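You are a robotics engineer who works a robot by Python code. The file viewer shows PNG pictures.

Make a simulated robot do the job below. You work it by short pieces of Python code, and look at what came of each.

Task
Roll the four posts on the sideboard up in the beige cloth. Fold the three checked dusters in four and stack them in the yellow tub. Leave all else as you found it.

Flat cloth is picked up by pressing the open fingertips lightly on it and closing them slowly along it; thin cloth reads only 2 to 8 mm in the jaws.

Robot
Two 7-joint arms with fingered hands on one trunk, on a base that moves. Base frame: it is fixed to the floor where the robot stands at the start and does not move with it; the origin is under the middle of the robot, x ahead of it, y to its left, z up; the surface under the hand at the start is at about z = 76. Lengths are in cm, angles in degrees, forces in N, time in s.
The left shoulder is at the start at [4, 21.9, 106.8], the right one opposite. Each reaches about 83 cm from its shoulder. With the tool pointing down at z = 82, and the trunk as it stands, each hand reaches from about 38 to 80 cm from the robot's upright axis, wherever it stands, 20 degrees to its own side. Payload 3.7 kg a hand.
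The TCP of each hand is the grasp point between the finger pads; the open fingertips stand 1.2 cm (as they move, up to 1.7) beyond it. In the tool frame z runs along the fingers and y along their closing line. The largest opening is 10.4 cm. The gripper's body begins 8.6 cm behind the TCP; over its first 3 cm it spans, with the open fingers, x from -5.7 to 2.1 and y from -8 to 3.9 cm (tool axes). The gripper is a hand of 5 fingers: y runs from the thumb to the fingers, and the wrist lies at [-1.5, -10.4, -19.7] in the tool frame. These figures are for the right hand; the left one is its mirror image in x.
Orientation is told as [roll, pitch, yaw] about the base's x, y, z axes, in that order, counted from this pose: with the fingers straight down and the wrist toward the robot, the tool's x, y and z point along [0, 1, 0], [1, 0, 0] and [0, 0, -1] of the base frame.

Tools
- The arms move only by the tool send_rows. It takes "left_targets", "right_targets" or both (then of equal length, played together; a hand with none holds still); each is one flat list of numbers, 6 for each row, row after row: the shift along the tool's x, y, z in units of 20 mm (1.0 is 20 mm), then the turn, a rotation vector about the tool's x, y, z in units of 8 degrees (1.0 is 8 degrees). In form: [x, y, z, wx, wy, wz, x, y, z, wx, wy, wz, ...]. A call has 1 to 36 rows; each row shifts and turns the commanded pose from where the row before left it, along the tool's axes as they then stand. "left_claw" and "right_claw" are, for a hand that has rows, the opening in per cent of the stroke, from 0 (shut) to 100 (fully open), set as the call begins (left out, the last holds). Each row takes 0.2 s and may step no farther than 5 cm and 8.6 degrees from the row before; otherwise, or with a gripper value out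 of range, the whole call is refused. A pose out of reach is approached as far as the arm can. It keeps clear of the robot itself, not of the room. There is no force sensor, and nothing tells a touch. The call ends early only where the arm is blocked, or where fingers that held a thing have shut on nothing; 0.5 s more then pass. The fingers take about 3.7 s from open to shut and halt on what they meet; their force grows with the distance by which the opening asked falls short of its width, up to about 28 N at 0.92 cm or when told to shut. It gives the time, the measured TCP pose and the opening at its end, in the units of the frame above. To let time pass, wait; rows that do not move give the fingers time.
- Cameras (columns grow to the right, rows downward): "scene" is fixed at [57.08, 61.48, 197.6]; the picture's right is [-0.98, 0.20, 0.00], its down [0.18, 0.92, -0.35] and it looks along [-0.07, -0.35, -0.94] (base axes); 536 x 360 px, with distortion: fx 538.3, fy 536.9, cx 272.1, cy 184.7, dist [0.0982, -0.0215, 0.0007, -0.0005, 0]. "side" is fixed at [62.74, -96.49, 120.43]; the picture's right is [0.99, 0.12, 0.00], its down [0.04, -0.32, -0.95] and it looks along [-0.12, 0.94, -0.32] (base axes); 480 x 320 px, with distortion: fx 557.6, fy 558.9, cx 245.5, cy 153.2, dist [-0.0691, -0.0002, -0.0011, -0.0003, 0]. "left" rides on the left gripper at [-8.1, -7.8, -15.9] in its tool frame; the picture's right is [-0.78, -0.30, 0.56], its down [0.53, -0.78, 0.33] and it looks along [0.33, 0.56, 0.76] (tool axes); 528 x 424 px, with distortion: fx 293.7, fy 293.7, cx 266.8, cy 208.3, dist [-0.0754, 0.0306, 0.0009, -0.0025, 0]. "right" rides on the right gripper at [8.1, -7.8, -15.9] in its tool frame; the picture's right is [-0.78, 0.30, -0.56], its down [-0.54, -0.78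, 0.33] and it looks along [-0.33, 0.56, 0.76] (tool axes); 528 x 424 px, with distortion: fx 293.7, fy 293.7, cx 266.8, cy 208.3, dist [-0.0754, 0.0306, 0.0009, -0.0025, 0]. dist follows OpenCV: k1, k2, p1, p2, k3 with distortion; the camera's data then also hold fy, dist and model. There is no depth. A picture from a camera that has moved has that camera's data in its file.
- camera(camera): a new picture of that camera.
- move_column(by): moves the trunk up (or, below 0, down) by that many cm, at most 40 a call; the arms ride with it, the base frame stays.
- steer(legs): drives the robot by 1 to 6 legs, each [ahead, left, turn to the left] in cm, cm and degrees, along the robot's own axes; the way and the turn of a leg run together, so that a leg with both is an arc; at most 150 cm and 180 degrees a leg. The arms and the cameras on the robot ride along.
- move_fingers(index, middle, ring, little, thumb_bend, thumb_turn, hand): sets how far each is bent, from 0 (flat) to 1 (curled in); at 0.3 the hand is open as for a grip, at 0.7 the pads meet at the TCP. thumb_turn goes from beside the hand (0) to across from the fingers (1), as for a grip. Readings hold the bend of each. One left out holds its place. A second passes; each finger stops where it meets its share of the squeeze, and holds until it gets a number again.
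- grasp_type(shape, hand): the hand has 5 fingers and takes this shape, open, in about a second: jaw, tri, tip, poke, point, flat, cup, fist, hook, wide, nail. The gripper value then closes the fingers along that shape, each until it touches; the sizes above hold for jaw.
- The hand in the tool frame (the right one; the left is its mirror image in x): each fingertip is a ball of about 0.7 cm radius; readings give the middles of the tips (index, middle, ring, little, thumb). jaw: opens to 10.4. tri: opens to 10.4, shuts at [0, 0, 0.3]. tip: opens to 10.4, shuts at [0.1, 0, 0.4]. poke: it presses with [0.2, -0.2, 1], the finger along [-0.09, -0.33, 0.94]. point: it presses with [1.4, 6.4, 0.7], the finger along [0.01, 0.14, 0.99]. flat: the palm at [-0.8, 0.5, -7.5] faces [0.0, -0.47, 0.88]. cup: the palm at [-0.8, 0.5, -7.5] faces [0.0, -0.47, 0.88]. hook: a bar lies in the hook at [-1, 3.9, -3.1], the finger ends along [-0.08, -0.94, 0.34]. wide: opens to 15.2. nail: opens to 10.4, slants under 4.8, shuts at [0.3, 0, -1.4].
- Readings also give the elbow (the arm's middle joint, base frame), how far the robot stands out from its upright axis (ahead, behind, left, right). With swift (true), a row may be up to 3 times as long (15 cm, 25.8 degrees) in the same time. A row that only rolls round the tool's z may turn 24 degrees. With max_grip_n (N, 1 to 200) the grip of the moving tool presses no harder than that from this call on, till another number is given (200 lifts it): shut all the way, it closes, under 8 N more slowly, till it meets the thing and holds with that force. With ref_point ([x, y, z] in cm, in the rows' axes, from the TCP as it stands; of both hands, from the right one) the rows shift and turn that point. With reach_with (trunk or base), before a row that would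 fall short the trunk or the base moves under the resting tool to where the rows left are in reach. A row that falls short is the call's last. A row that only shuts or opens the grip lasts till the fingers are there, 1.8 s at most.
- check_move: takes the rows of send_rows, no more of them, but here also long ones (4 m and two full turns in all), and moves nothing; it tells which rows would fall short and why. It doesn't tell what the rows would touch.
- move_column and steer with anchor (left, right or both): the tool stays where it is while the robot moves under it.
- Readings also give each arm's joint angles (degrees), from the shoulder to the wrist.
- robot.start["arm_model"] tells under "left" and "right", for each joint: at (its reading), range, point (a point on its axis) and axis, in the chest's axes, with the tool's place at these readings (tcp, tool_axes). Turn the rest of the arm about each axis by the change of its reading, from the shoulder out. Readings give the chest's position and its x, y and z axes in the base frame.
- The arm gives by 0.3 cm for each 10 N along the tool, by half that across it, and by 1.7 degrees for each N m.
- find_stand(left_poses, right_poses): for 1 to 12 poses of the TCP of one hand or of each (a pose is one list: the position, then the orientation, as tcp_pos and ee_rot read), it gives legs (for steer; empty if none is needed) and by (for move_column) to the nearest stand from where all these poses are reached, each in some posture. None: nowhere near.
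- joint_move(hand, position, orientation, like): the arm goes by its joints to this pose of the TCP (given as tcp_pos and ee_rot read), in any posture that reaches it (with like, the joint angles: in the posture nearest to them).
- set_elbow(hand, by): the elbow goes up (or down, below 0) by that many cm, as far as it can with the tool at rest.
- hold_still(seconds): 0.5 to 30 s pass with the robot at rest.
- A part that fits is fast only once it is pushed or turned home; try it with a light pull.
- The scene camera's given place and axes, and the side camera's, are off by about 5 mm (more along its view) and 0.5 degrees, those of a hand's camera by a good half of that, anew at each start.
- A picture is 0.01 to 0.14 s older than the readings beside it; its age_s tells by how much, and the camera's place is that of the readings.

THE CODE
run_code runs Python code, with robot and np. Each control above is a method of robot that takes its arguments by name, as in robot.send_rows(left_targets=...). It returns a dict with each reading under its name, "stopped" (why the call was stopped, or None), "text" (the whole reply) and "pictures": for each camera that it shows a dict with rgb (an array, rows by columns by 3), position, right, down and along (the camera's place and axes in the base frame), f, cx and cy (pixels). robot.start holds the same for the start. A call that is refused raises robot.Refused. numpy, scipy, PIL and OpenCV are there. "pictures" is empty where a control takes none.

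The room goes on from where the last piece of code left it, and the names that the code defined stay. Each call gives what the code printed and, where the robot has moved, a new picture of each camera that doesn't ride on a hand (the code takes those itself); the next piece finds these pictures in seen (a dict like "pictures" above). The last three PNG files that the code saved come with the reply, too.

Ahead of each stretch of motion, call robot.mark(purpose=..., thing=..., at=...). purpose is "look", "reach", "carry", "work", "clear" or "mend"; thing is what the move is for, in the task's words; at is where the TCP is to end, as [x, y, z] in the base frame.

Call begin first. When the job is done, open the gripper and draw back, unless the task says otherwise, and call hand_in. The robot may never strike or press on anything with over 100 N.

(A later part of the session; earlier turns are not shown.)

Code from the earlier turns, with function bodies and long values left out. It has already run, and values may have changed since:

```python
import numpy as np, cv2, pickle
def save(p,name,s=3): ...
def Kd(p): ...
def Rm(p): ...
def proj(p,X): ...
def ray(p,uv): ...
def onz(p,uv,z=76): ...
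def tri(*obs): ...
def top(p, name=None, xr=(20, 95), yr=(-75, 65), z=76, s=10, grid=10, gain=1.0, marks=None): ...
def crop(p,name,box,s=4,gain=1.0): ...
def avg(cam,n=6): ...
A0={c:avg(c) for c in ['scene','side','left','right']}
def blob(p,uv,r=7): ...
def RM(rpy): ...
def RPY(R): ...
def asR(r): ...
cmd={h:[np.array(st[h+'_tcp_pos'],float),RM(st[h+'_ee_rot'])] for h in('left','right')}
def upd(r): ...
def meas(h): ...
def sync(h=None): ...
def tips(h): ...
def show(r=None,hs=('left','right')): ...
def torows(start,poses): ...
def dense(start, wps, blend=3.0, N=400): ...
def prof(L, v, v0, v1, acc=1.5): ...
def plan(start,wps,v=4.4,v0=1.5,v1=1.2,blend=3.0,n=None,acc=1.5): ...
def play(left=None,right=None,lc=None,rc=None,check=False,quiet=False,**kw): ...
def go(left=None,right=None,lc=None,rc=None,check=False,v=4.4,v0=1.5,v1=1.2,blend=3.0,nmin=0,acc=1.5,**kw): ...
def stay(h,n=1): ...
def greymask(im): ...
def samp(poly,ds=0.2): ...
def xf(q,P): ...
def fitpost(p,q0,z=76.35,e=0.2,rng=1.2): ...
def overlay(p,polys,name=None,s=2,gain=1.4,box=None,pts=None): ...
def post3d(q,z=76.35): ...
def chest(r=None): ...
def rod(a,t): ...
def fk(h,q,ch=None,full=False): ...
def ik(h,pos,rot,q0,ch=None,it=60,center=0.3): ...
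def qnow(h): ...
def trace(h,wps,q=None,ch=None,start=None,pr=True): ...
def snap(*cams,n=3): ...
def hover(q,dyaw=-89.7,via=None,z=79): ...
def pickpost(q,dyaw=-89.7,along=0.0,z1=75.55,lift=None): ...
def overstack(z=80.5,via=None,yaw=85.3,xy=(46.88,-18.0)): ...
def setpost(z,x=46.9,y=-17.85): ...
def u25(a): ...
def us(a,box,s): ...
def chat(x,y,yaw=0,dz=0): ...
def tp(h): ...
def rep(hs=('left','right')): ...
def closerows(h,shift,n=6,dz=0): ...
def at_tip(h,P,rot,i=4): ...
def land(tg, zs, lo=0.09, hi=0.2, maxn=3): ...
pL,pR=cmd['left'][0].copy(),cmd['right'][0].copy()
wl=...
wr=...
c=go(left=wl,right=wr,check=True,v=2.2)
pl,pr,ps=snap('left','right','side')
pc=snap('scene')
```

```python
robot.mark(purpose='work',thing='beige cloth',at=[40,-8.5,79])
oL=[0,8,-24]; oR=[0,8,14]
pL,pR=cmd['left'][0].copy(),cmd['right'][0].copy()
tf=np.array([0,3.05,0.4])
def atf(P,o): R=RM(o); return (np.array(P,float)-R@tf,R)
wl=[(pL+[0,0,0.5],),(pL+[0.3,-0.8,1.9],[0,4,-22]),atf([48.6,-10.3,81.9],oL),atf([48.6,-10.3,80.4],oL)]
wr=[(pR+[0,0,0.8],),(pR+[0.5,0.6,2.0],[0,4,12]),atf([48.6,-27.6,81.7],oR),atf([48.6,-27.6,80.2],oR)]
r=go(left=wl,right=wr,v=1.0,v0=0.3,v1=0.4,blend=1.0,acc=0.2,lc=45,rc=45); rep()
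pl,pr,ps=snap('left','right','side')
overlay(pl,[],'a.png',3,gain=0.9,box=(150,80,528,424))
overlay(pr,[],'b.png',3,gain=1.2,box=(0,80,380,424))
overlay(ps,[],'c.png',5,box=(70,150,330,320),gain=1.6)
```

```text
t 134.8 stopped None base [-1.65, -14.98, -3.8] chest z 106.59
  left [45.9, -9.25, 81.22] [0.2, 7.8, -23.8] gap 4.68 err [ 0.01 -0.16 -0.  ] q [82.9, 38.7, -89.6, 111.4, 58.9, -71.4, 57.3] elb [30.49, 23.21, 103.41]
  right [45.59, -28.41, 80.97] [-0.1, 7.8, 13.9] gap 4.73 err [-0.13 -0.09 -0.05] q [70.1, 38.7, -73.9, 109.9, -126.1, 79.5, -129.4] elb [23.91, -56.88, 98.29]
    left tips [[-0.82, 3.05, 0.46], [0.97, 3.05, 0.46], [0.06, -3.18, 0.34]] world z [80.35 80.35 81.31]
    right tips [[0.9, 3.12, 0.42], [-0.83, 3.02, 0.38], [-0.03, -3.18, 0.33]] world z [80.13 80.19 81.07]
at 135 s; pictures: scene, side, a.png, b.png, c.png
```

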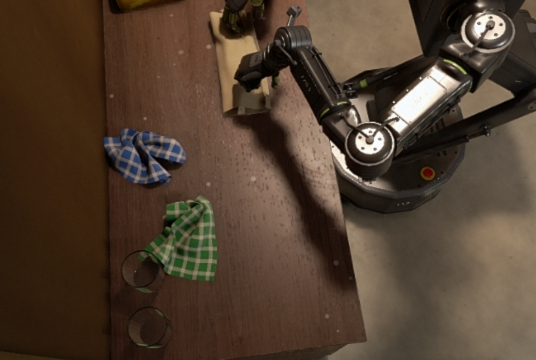

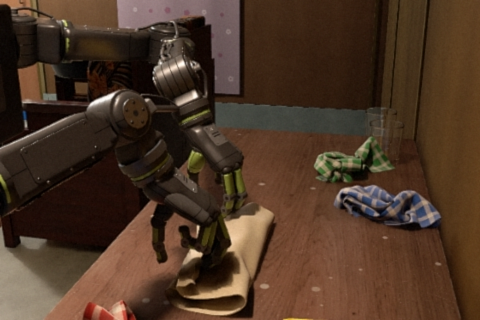

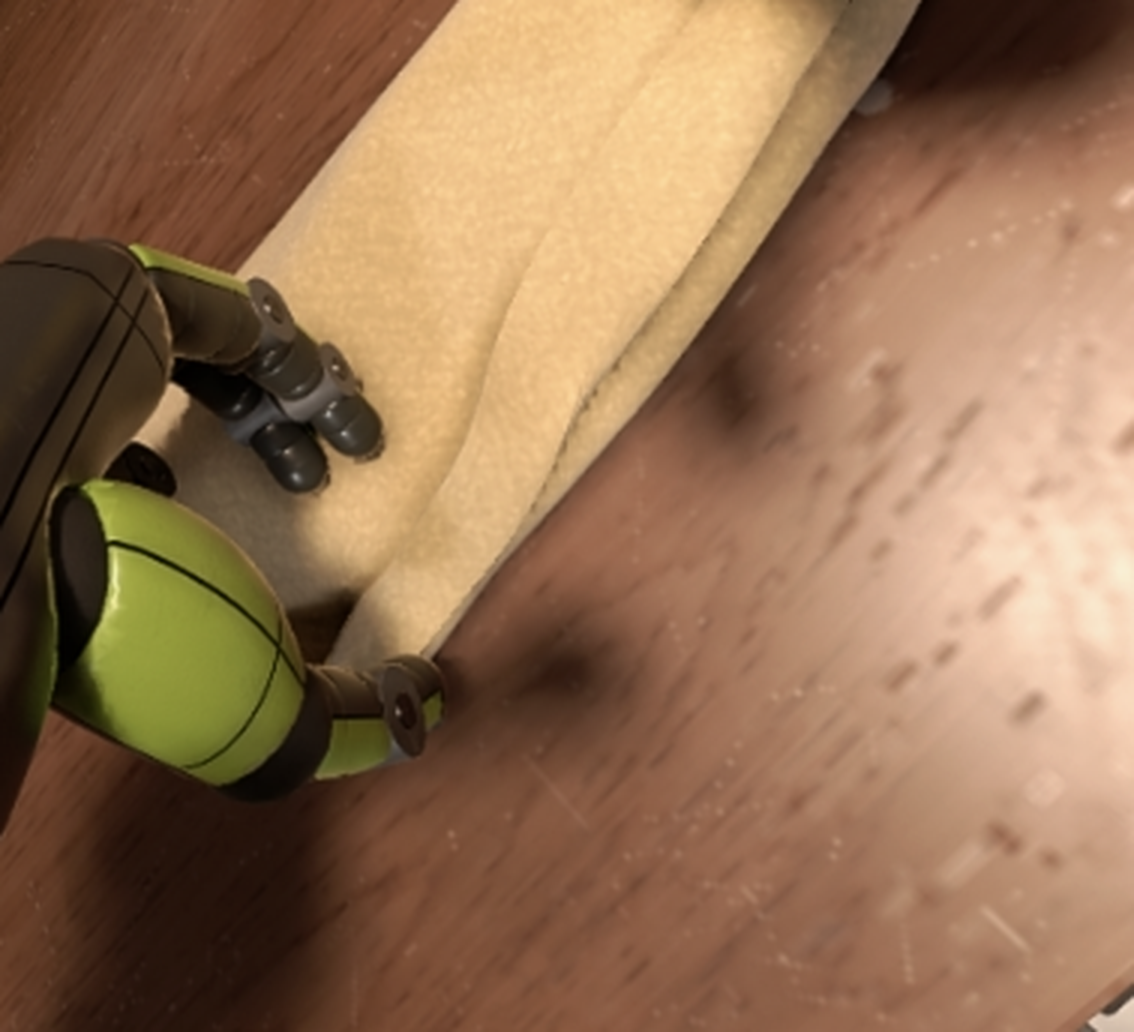

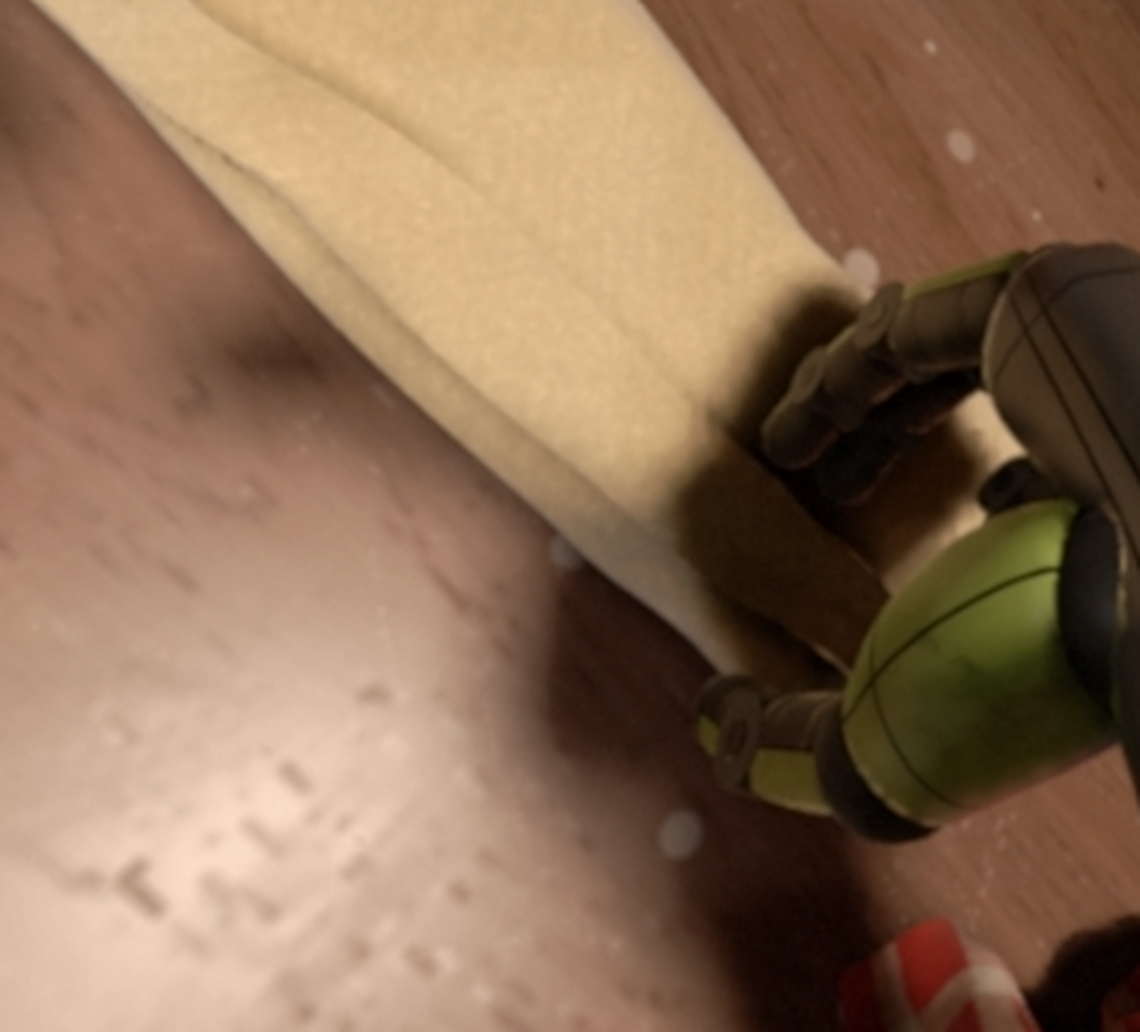

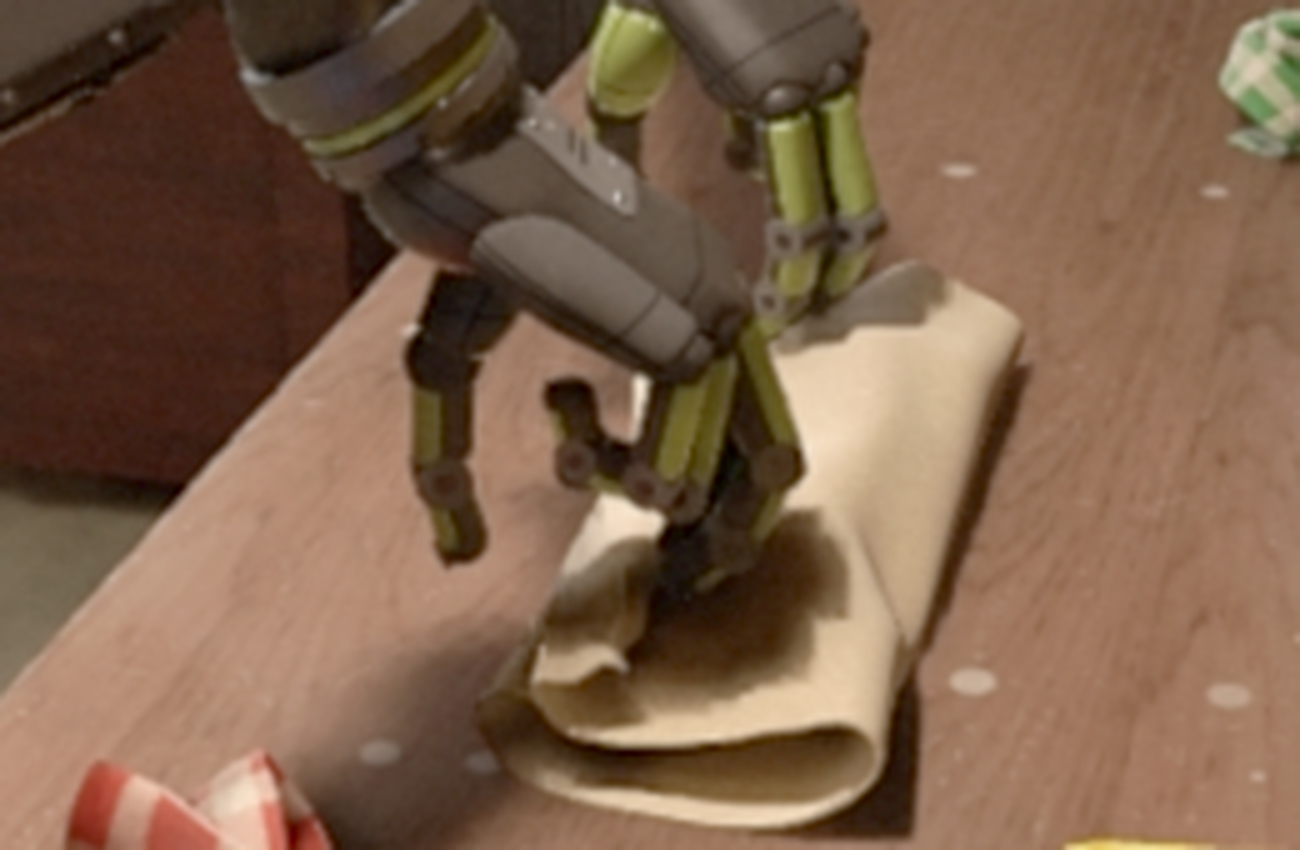

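```python
pL,pR=cmd['left'][0].copy(),cmd['right'][0].copy()
ds=[[-0.6,0.05,-0.1],[-4.2,0.3,-0.2],[-5.8,0.4,-0.9],[-6.8,0.5,-2.2],[-8,0.6,-2.5]]
r=go(left=[(pL+d,) for d in ds],right=[(pR+d,) for d in ds],v=0.9,v0=0.4,v1=0.6,blend=0.5,acc=0.3); rep()
pl,pr,ps=snap('left','right','side')
overlay(pl,[],'a.png',2.3,gain=0.9)
overlay(pr,[],'b.png',2.3,gain=1.2)
overlay(ps,[],'c.png',5,box=(70,150,330,320),gain=1.6)
```

```text
t 137.5 stopped None base [-1.66, -14.98, -3.8] chest z 106.63
  left [37.84, -8.67, 78.69] [0.2, 7.7, -23.7] gap 4.68 err [-0.05 -0.18 -0.03] q [79.0, 42.4, -93.0, 127.7, 49.5, -75.8, 70.2] elb [29.1, 24.91, 101.8]
  right [37.64, -27.78, 78.5] [0.1, 8.1, 13.9] gap 4.7 err [-0.08 -0.06 -0.02] q [64.8, 43.4, -76.8, 126.0, -132.8, 82.8, -118.2] elb [21.39, -58.79, 96.7]
    left tips [[-0.82, 3.05, 0.46], [0.97, 3.05, 0.46], [0.06, -3.18, 0.34]] world z [77.82 77.83 78.78]
    right tips [[0.9, 3.12, 0.42], [-0.83, 3.02, 0.38], [-0.03, -3.18, 0.33]] world z [77.65 77.7  78.62]
at 137 s; pictures: scene, side, a.png, b.png, c.png
```

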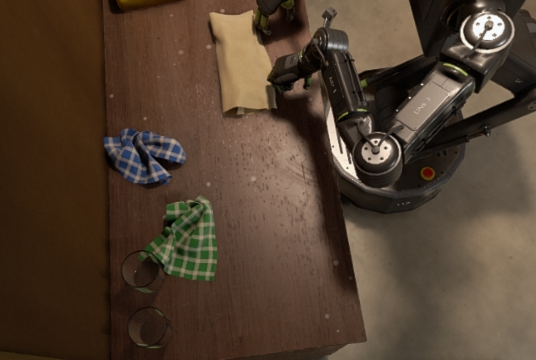

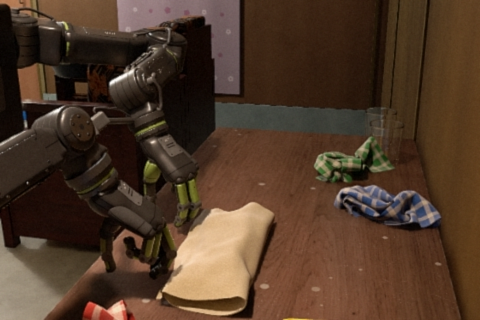

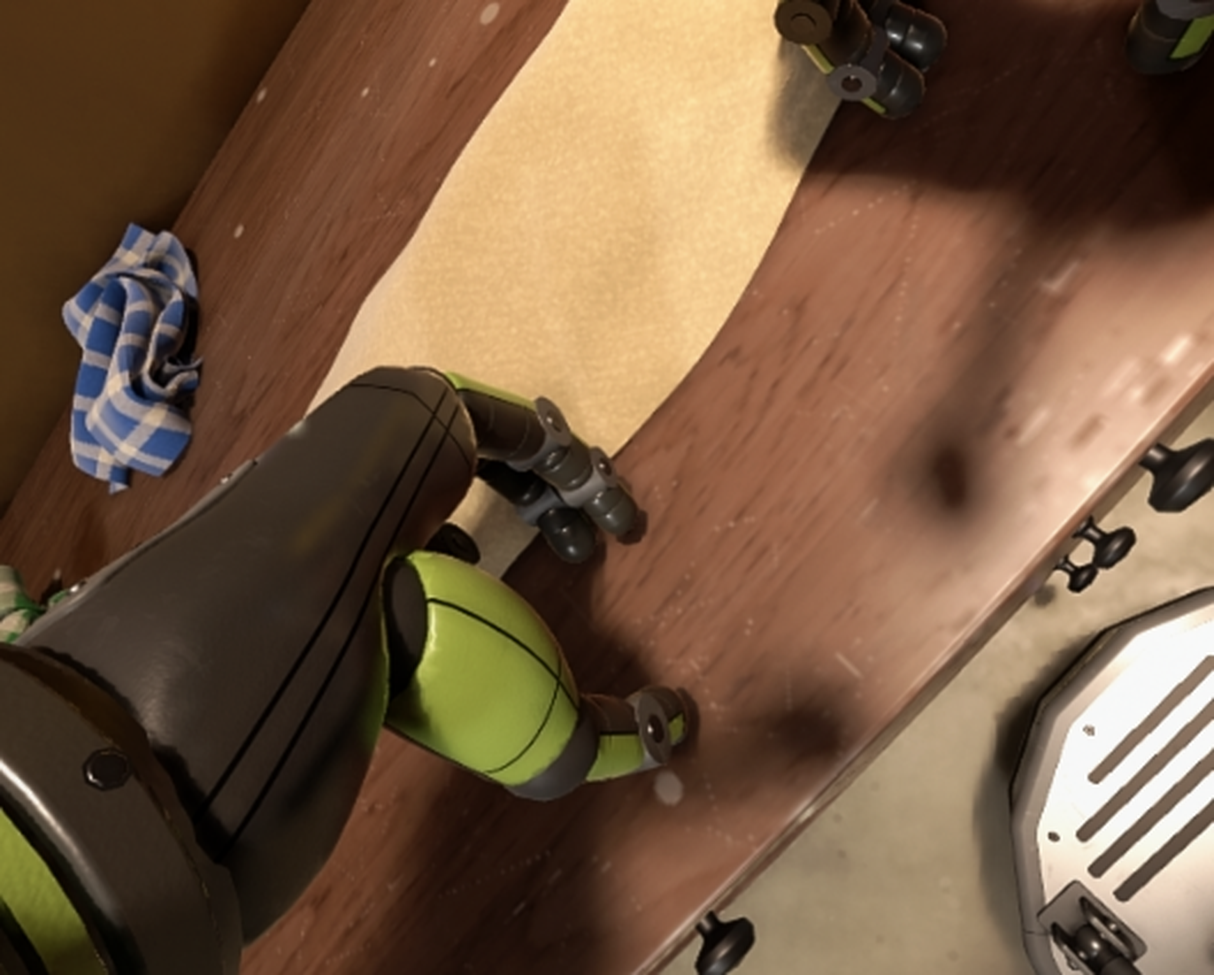

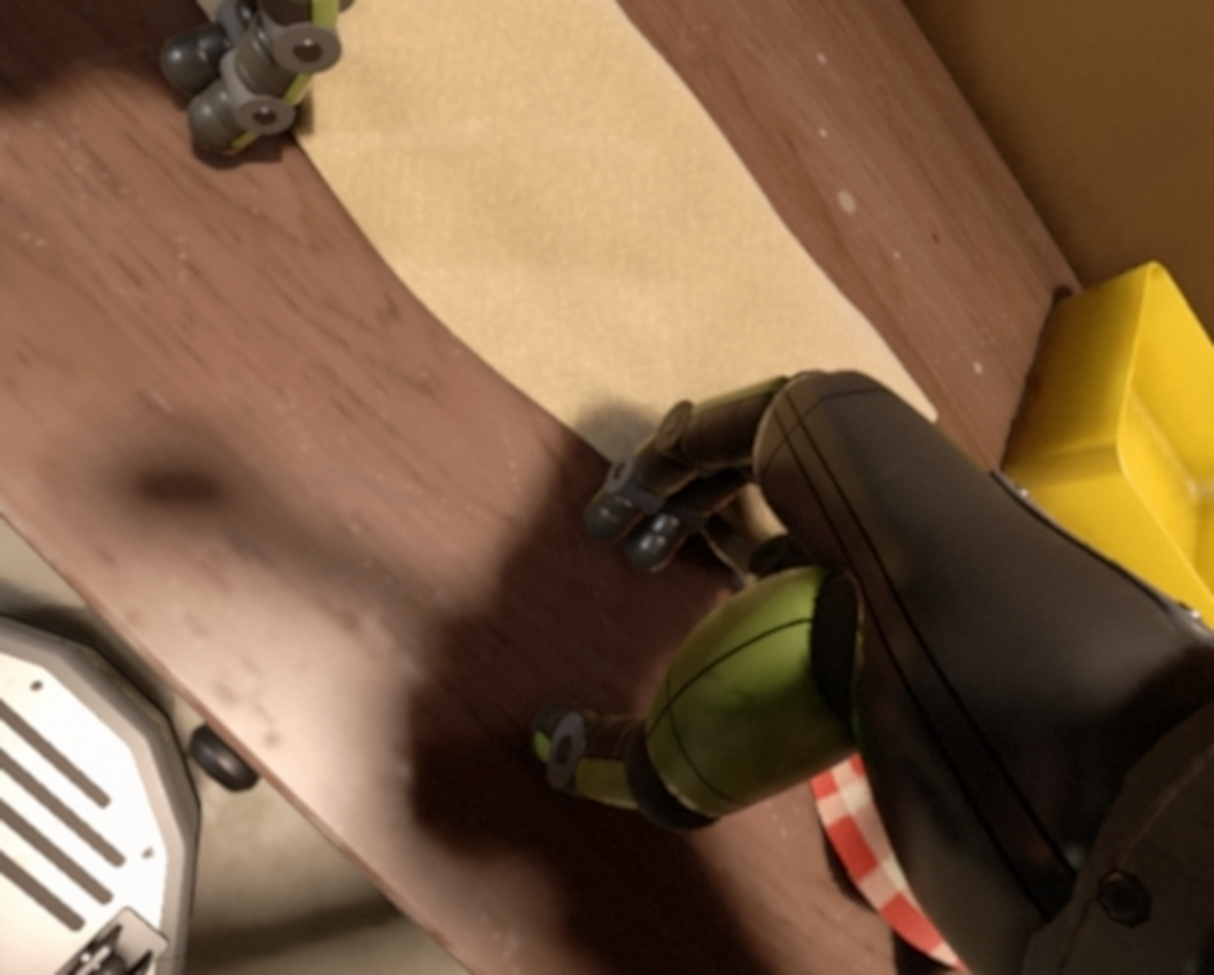

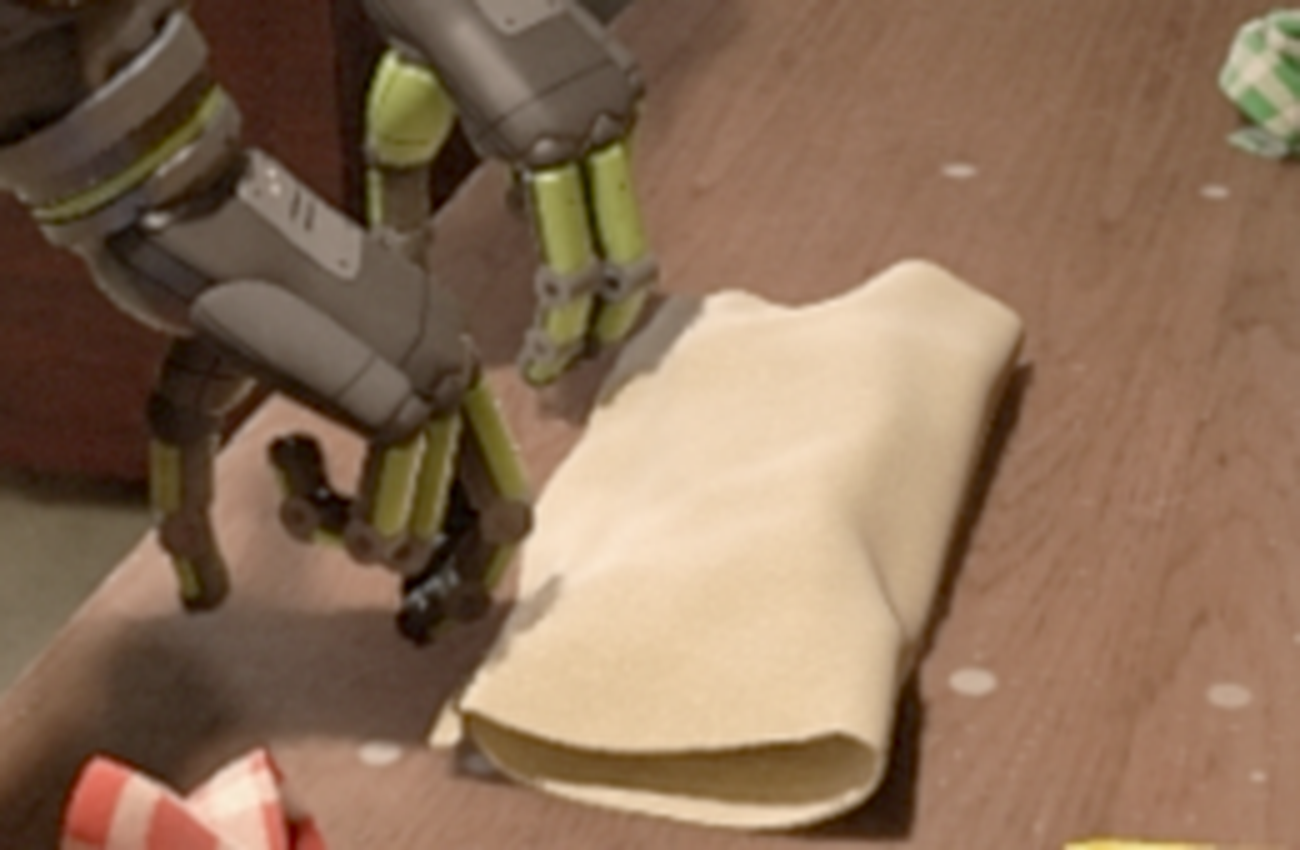

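```python
pc=snap('scene')
top(pl,'a.png',xr=(36,58),yr=(-34,2),s=30,z=76.6,grid=2,gain=0.8)
top(pr,'b.png',xr=(36,58),yr=(-38,-2),s=30,z=76.4,grid=2,gain=0.9)
top(pc,'c.png',xr=(35,62),yr=(-40,5),s=25,z=76.6,grid=2,gain=1.2)
```

```text
at 137 s; pictures: a.png, b.png, c.png
```

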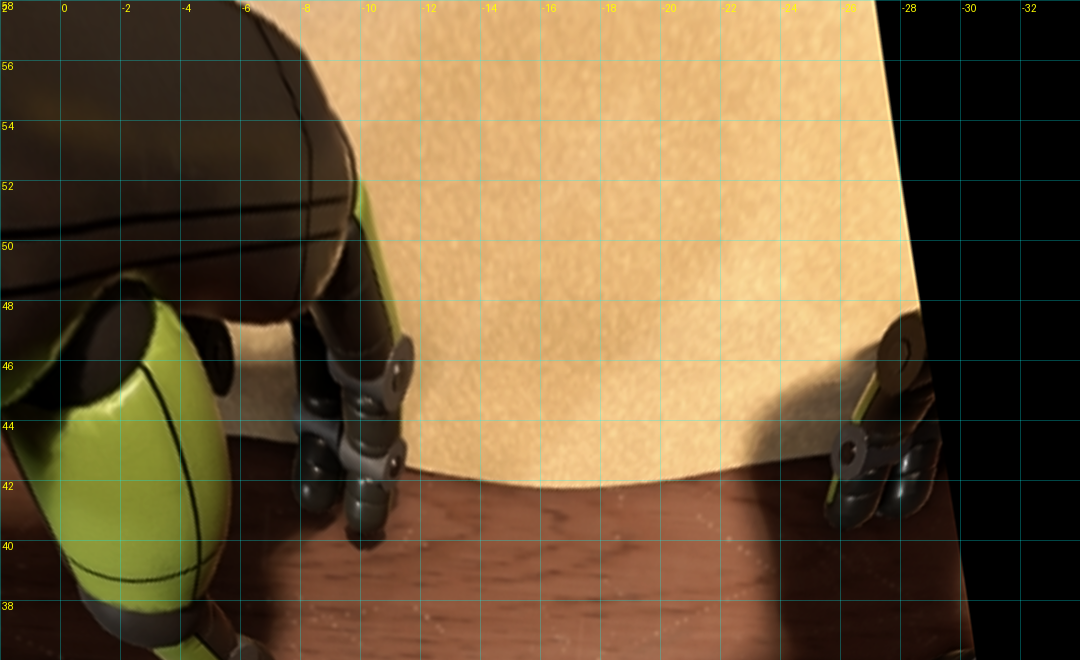

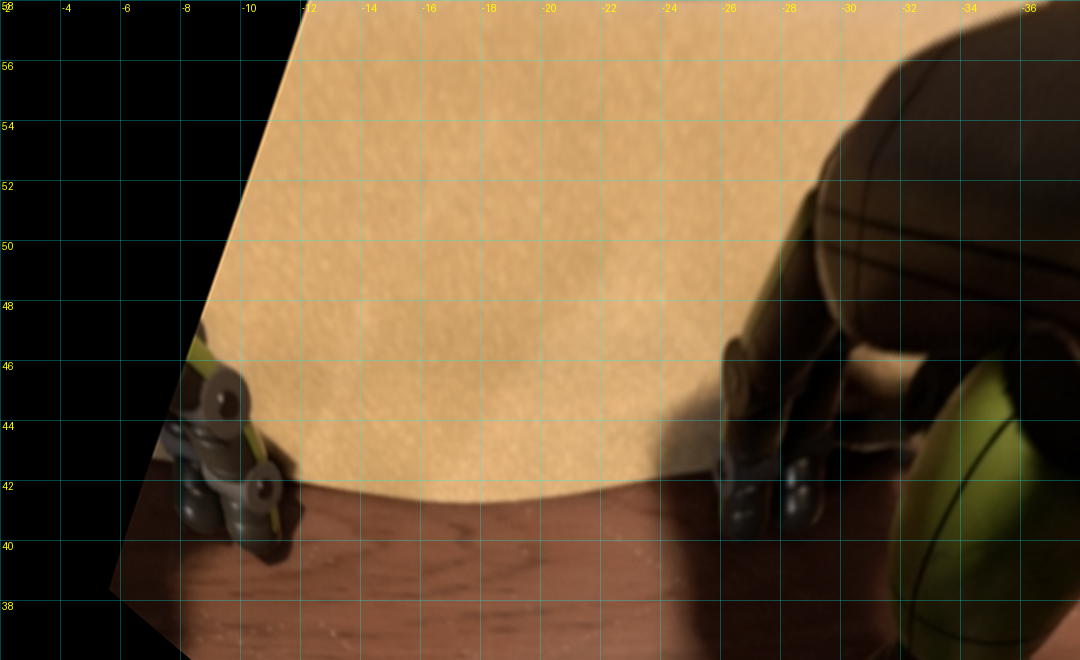

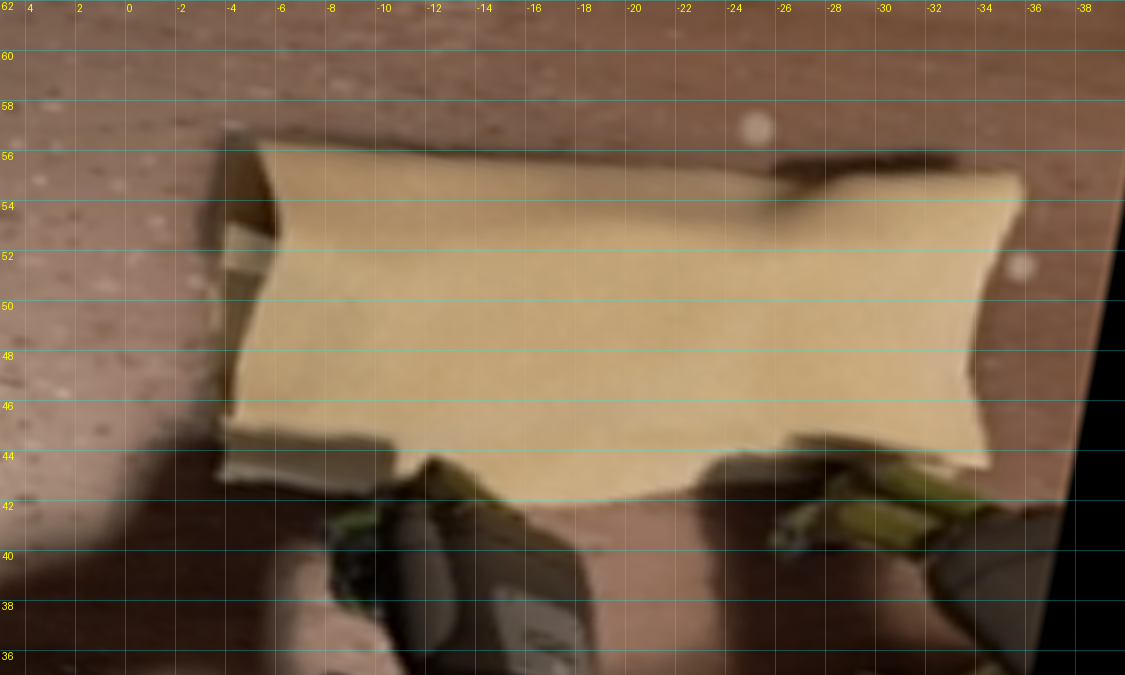

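```python
robot.mark(purpose='work',thing='beige cloth',at=[45.3,-17.6,77.6])
o=[0,-28,-10]
wl=[([38.3,-12.5,78.6],[0,-8,-17]),([39.3,-17.1,77.75],o)]
wr=[([38,-32,84],[0,4,10]),([41,-40,93],[0,0,5])]
c=go(left=wl+[([45.3,-17.6,77.7],o)],right=wr,check=True)
if 'every row' in c['text']:
    r=go(left=wl,right=wr,v=3.2,v1=0.8,lc=0,blend=2); rep(['left'])
    r=go(left=[([45.3,-17.6,77.65],o)],v=0.9,v0=0.6,v1=0.4,acc=0.3); rep(['left'])
pl,pr,ps=snap('left','right','side')
overlay(pl,[],'a.png',2.3,gain=0.9)
overlay(pr,[],'b.png',2.3,gain=1.2)
overlay(ps,[],'c.png',5,box=(70,150,330,320),gain=1.6)
```

```text
every row is in reach
left fingertips at the last pose, as now bent (base frame): [[48.0, -19.1, 78.8], [48.2, -17.3, 78.7], [42.5, -14.7, 82.2], [42.3, -13.6, 82.8], [42.6, -17.3, 75.9]]
right fingertips at the last pose, as now bent (base frame): [[44.0, -38.9, 92.5], [44.1, -40.6, 92.5], [40.5, -42.6, 98.5], [40.5, -43.7, 99.1], [37.8, -40.3, 92.6]]
t 140.5 stopped None base [-1.66, -14.98, -3.8] chest z 106.69
  left [39.24, -17.31, 77.76] [0.0, -28.0, -10.0] gap 0.0 err [-0.06 -0.21  0.01] q [64.8, 21.9, -104.9, 127.2, -7.0, -100.4, 99.4] elb [31.3, 14.89, 93.51]
  right [40.94, -40.01, 92.9] [0.2, 0.0, 5.0] gap 4.7 err [-0.06 -0.01 -0.1 ] q [77.3, 62.8, -62.0, 126.7, -114.2, 83.9, -128.3] elb [14.59, -65.4, 104.1]
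    left tips [[-0.96, 0.41, 0.35], [0.85, 0.31, 0.38], [0.04, -0.48, 0.28]] world z [77.64 77.57 77.29]
t 142.5 stopped None base [-1.66, -14.98, -3.8] chest z 106.54
  left [45.25, -17.76, 77.66] [0.0, -28.0, -10.1] gap 0.0 err [-0.05 -0.16  0.01] q [68.7, 23.3, -102.4, 118.2, -2.3, -89.1, 98.6] elb [31.91, 15.6, 95.4]
    left tips [[-0.96, 0.41, 0.35], [1.07, -0.13, 0.2], [0.0, 0.03, 0.12]] world z [77.54 77.42 77.57]
at 143 s; pictures: scene, side, a.png, b.png, c.png
```

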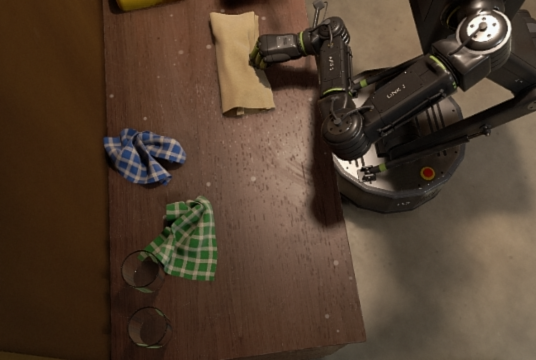

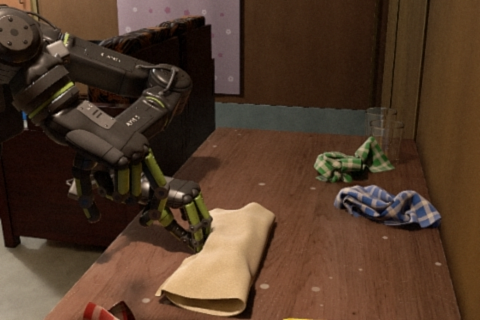

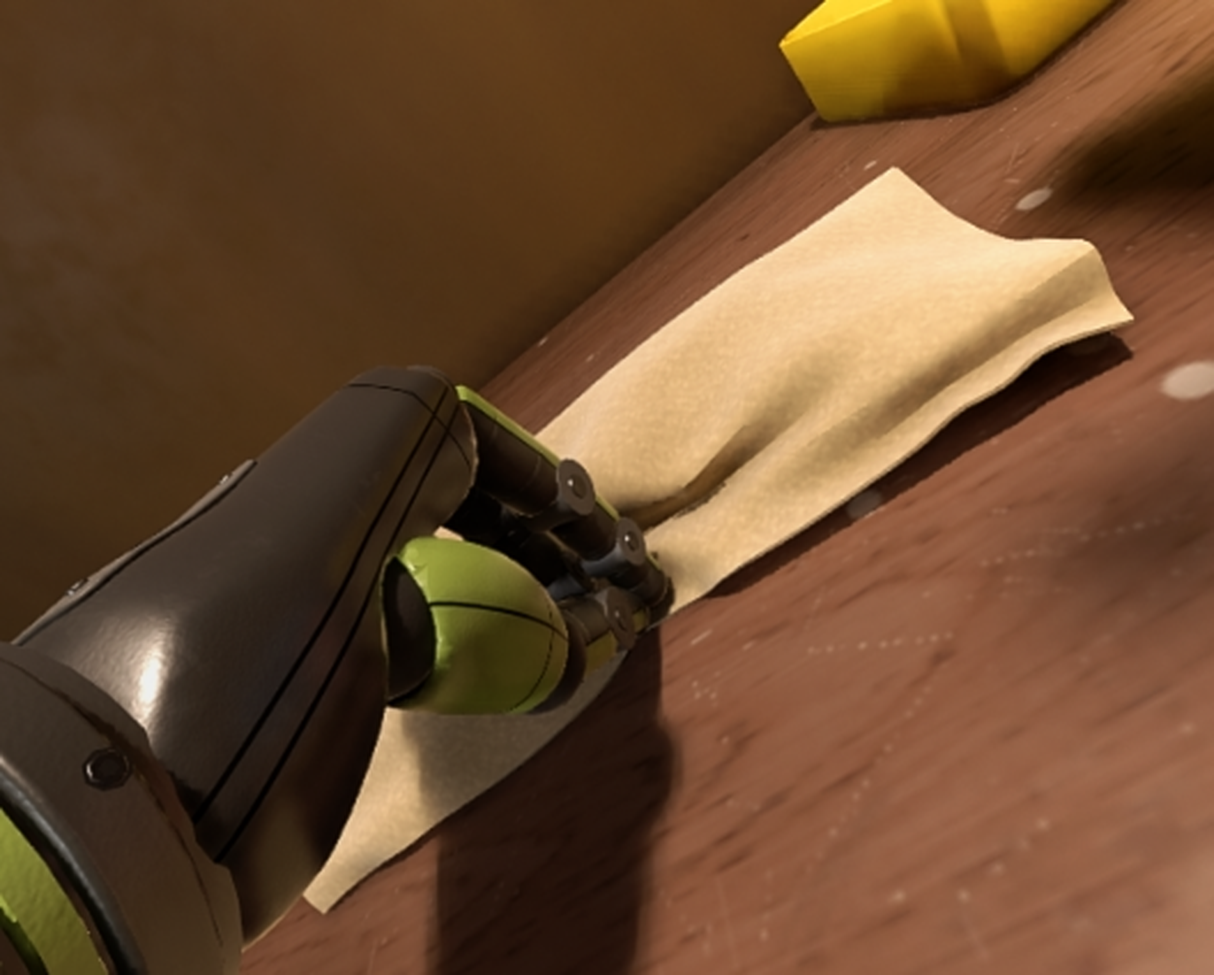

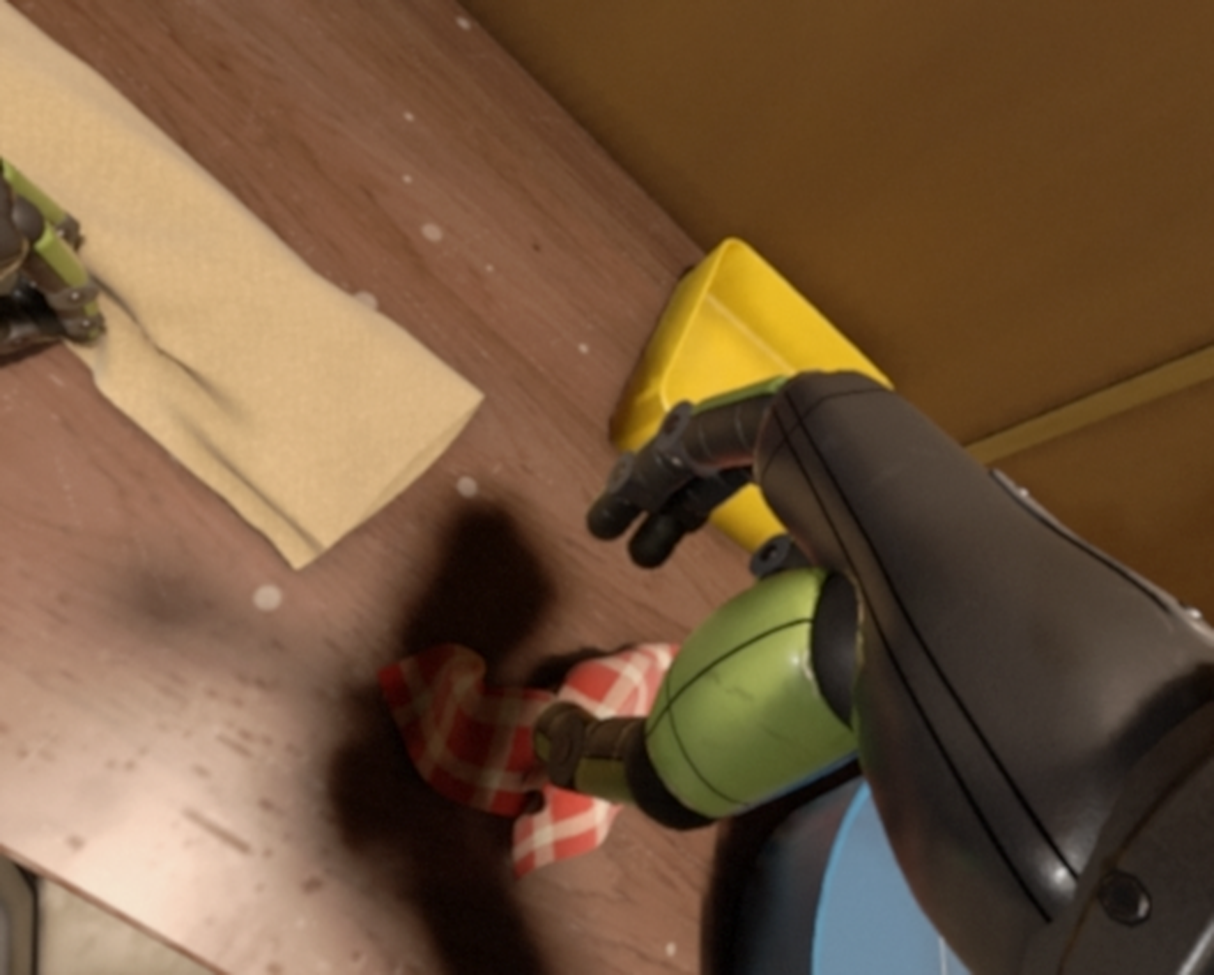

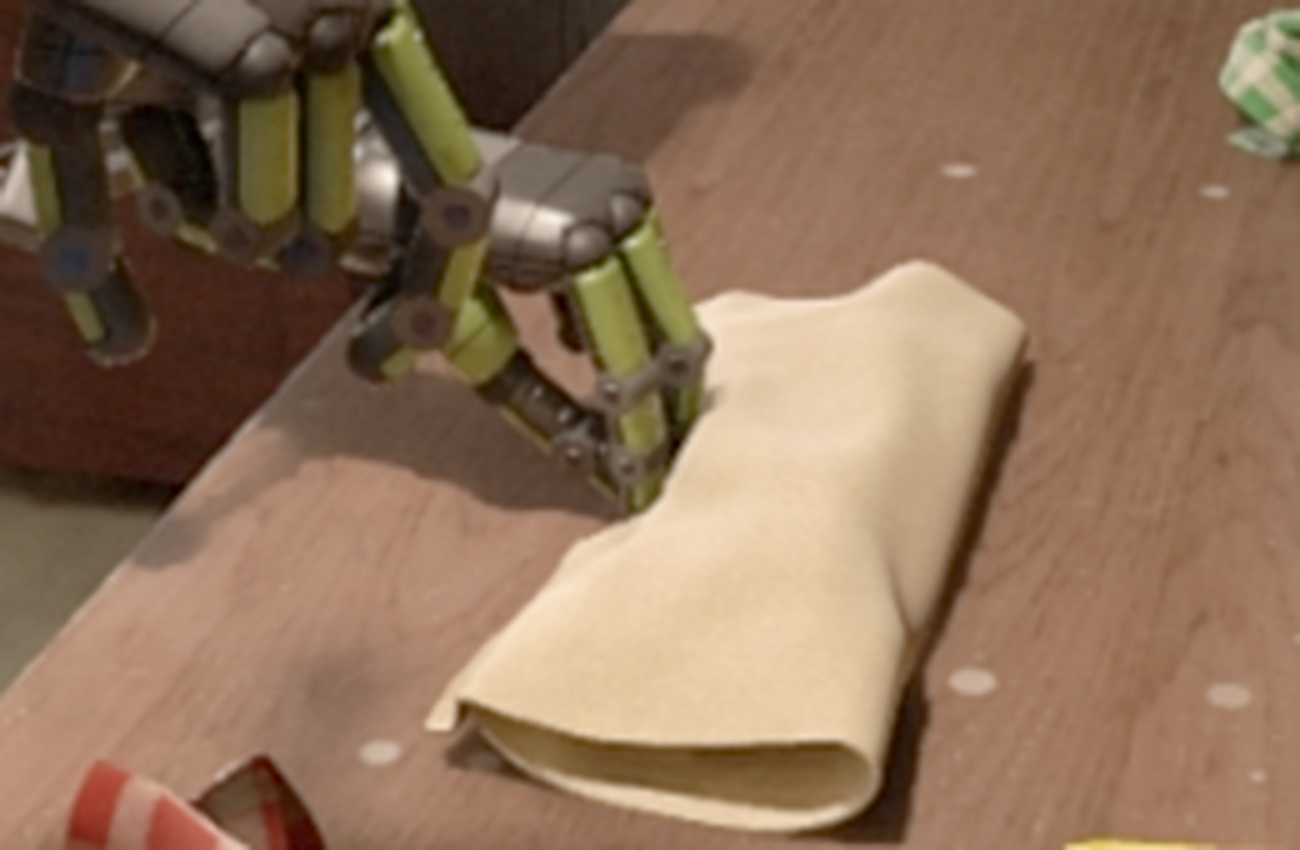

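```python
crop(A0['left'],'a.png',(265,55,420,190),8,1.2)
crop(A0['side'],'b.png',(305,115,455,235),9,1.5)
crop(A0['scene'],'c.png',(95,115,230,295),7,1.6)
```

```text
at 143 s; pictures: a.png, b.png, c.png
```

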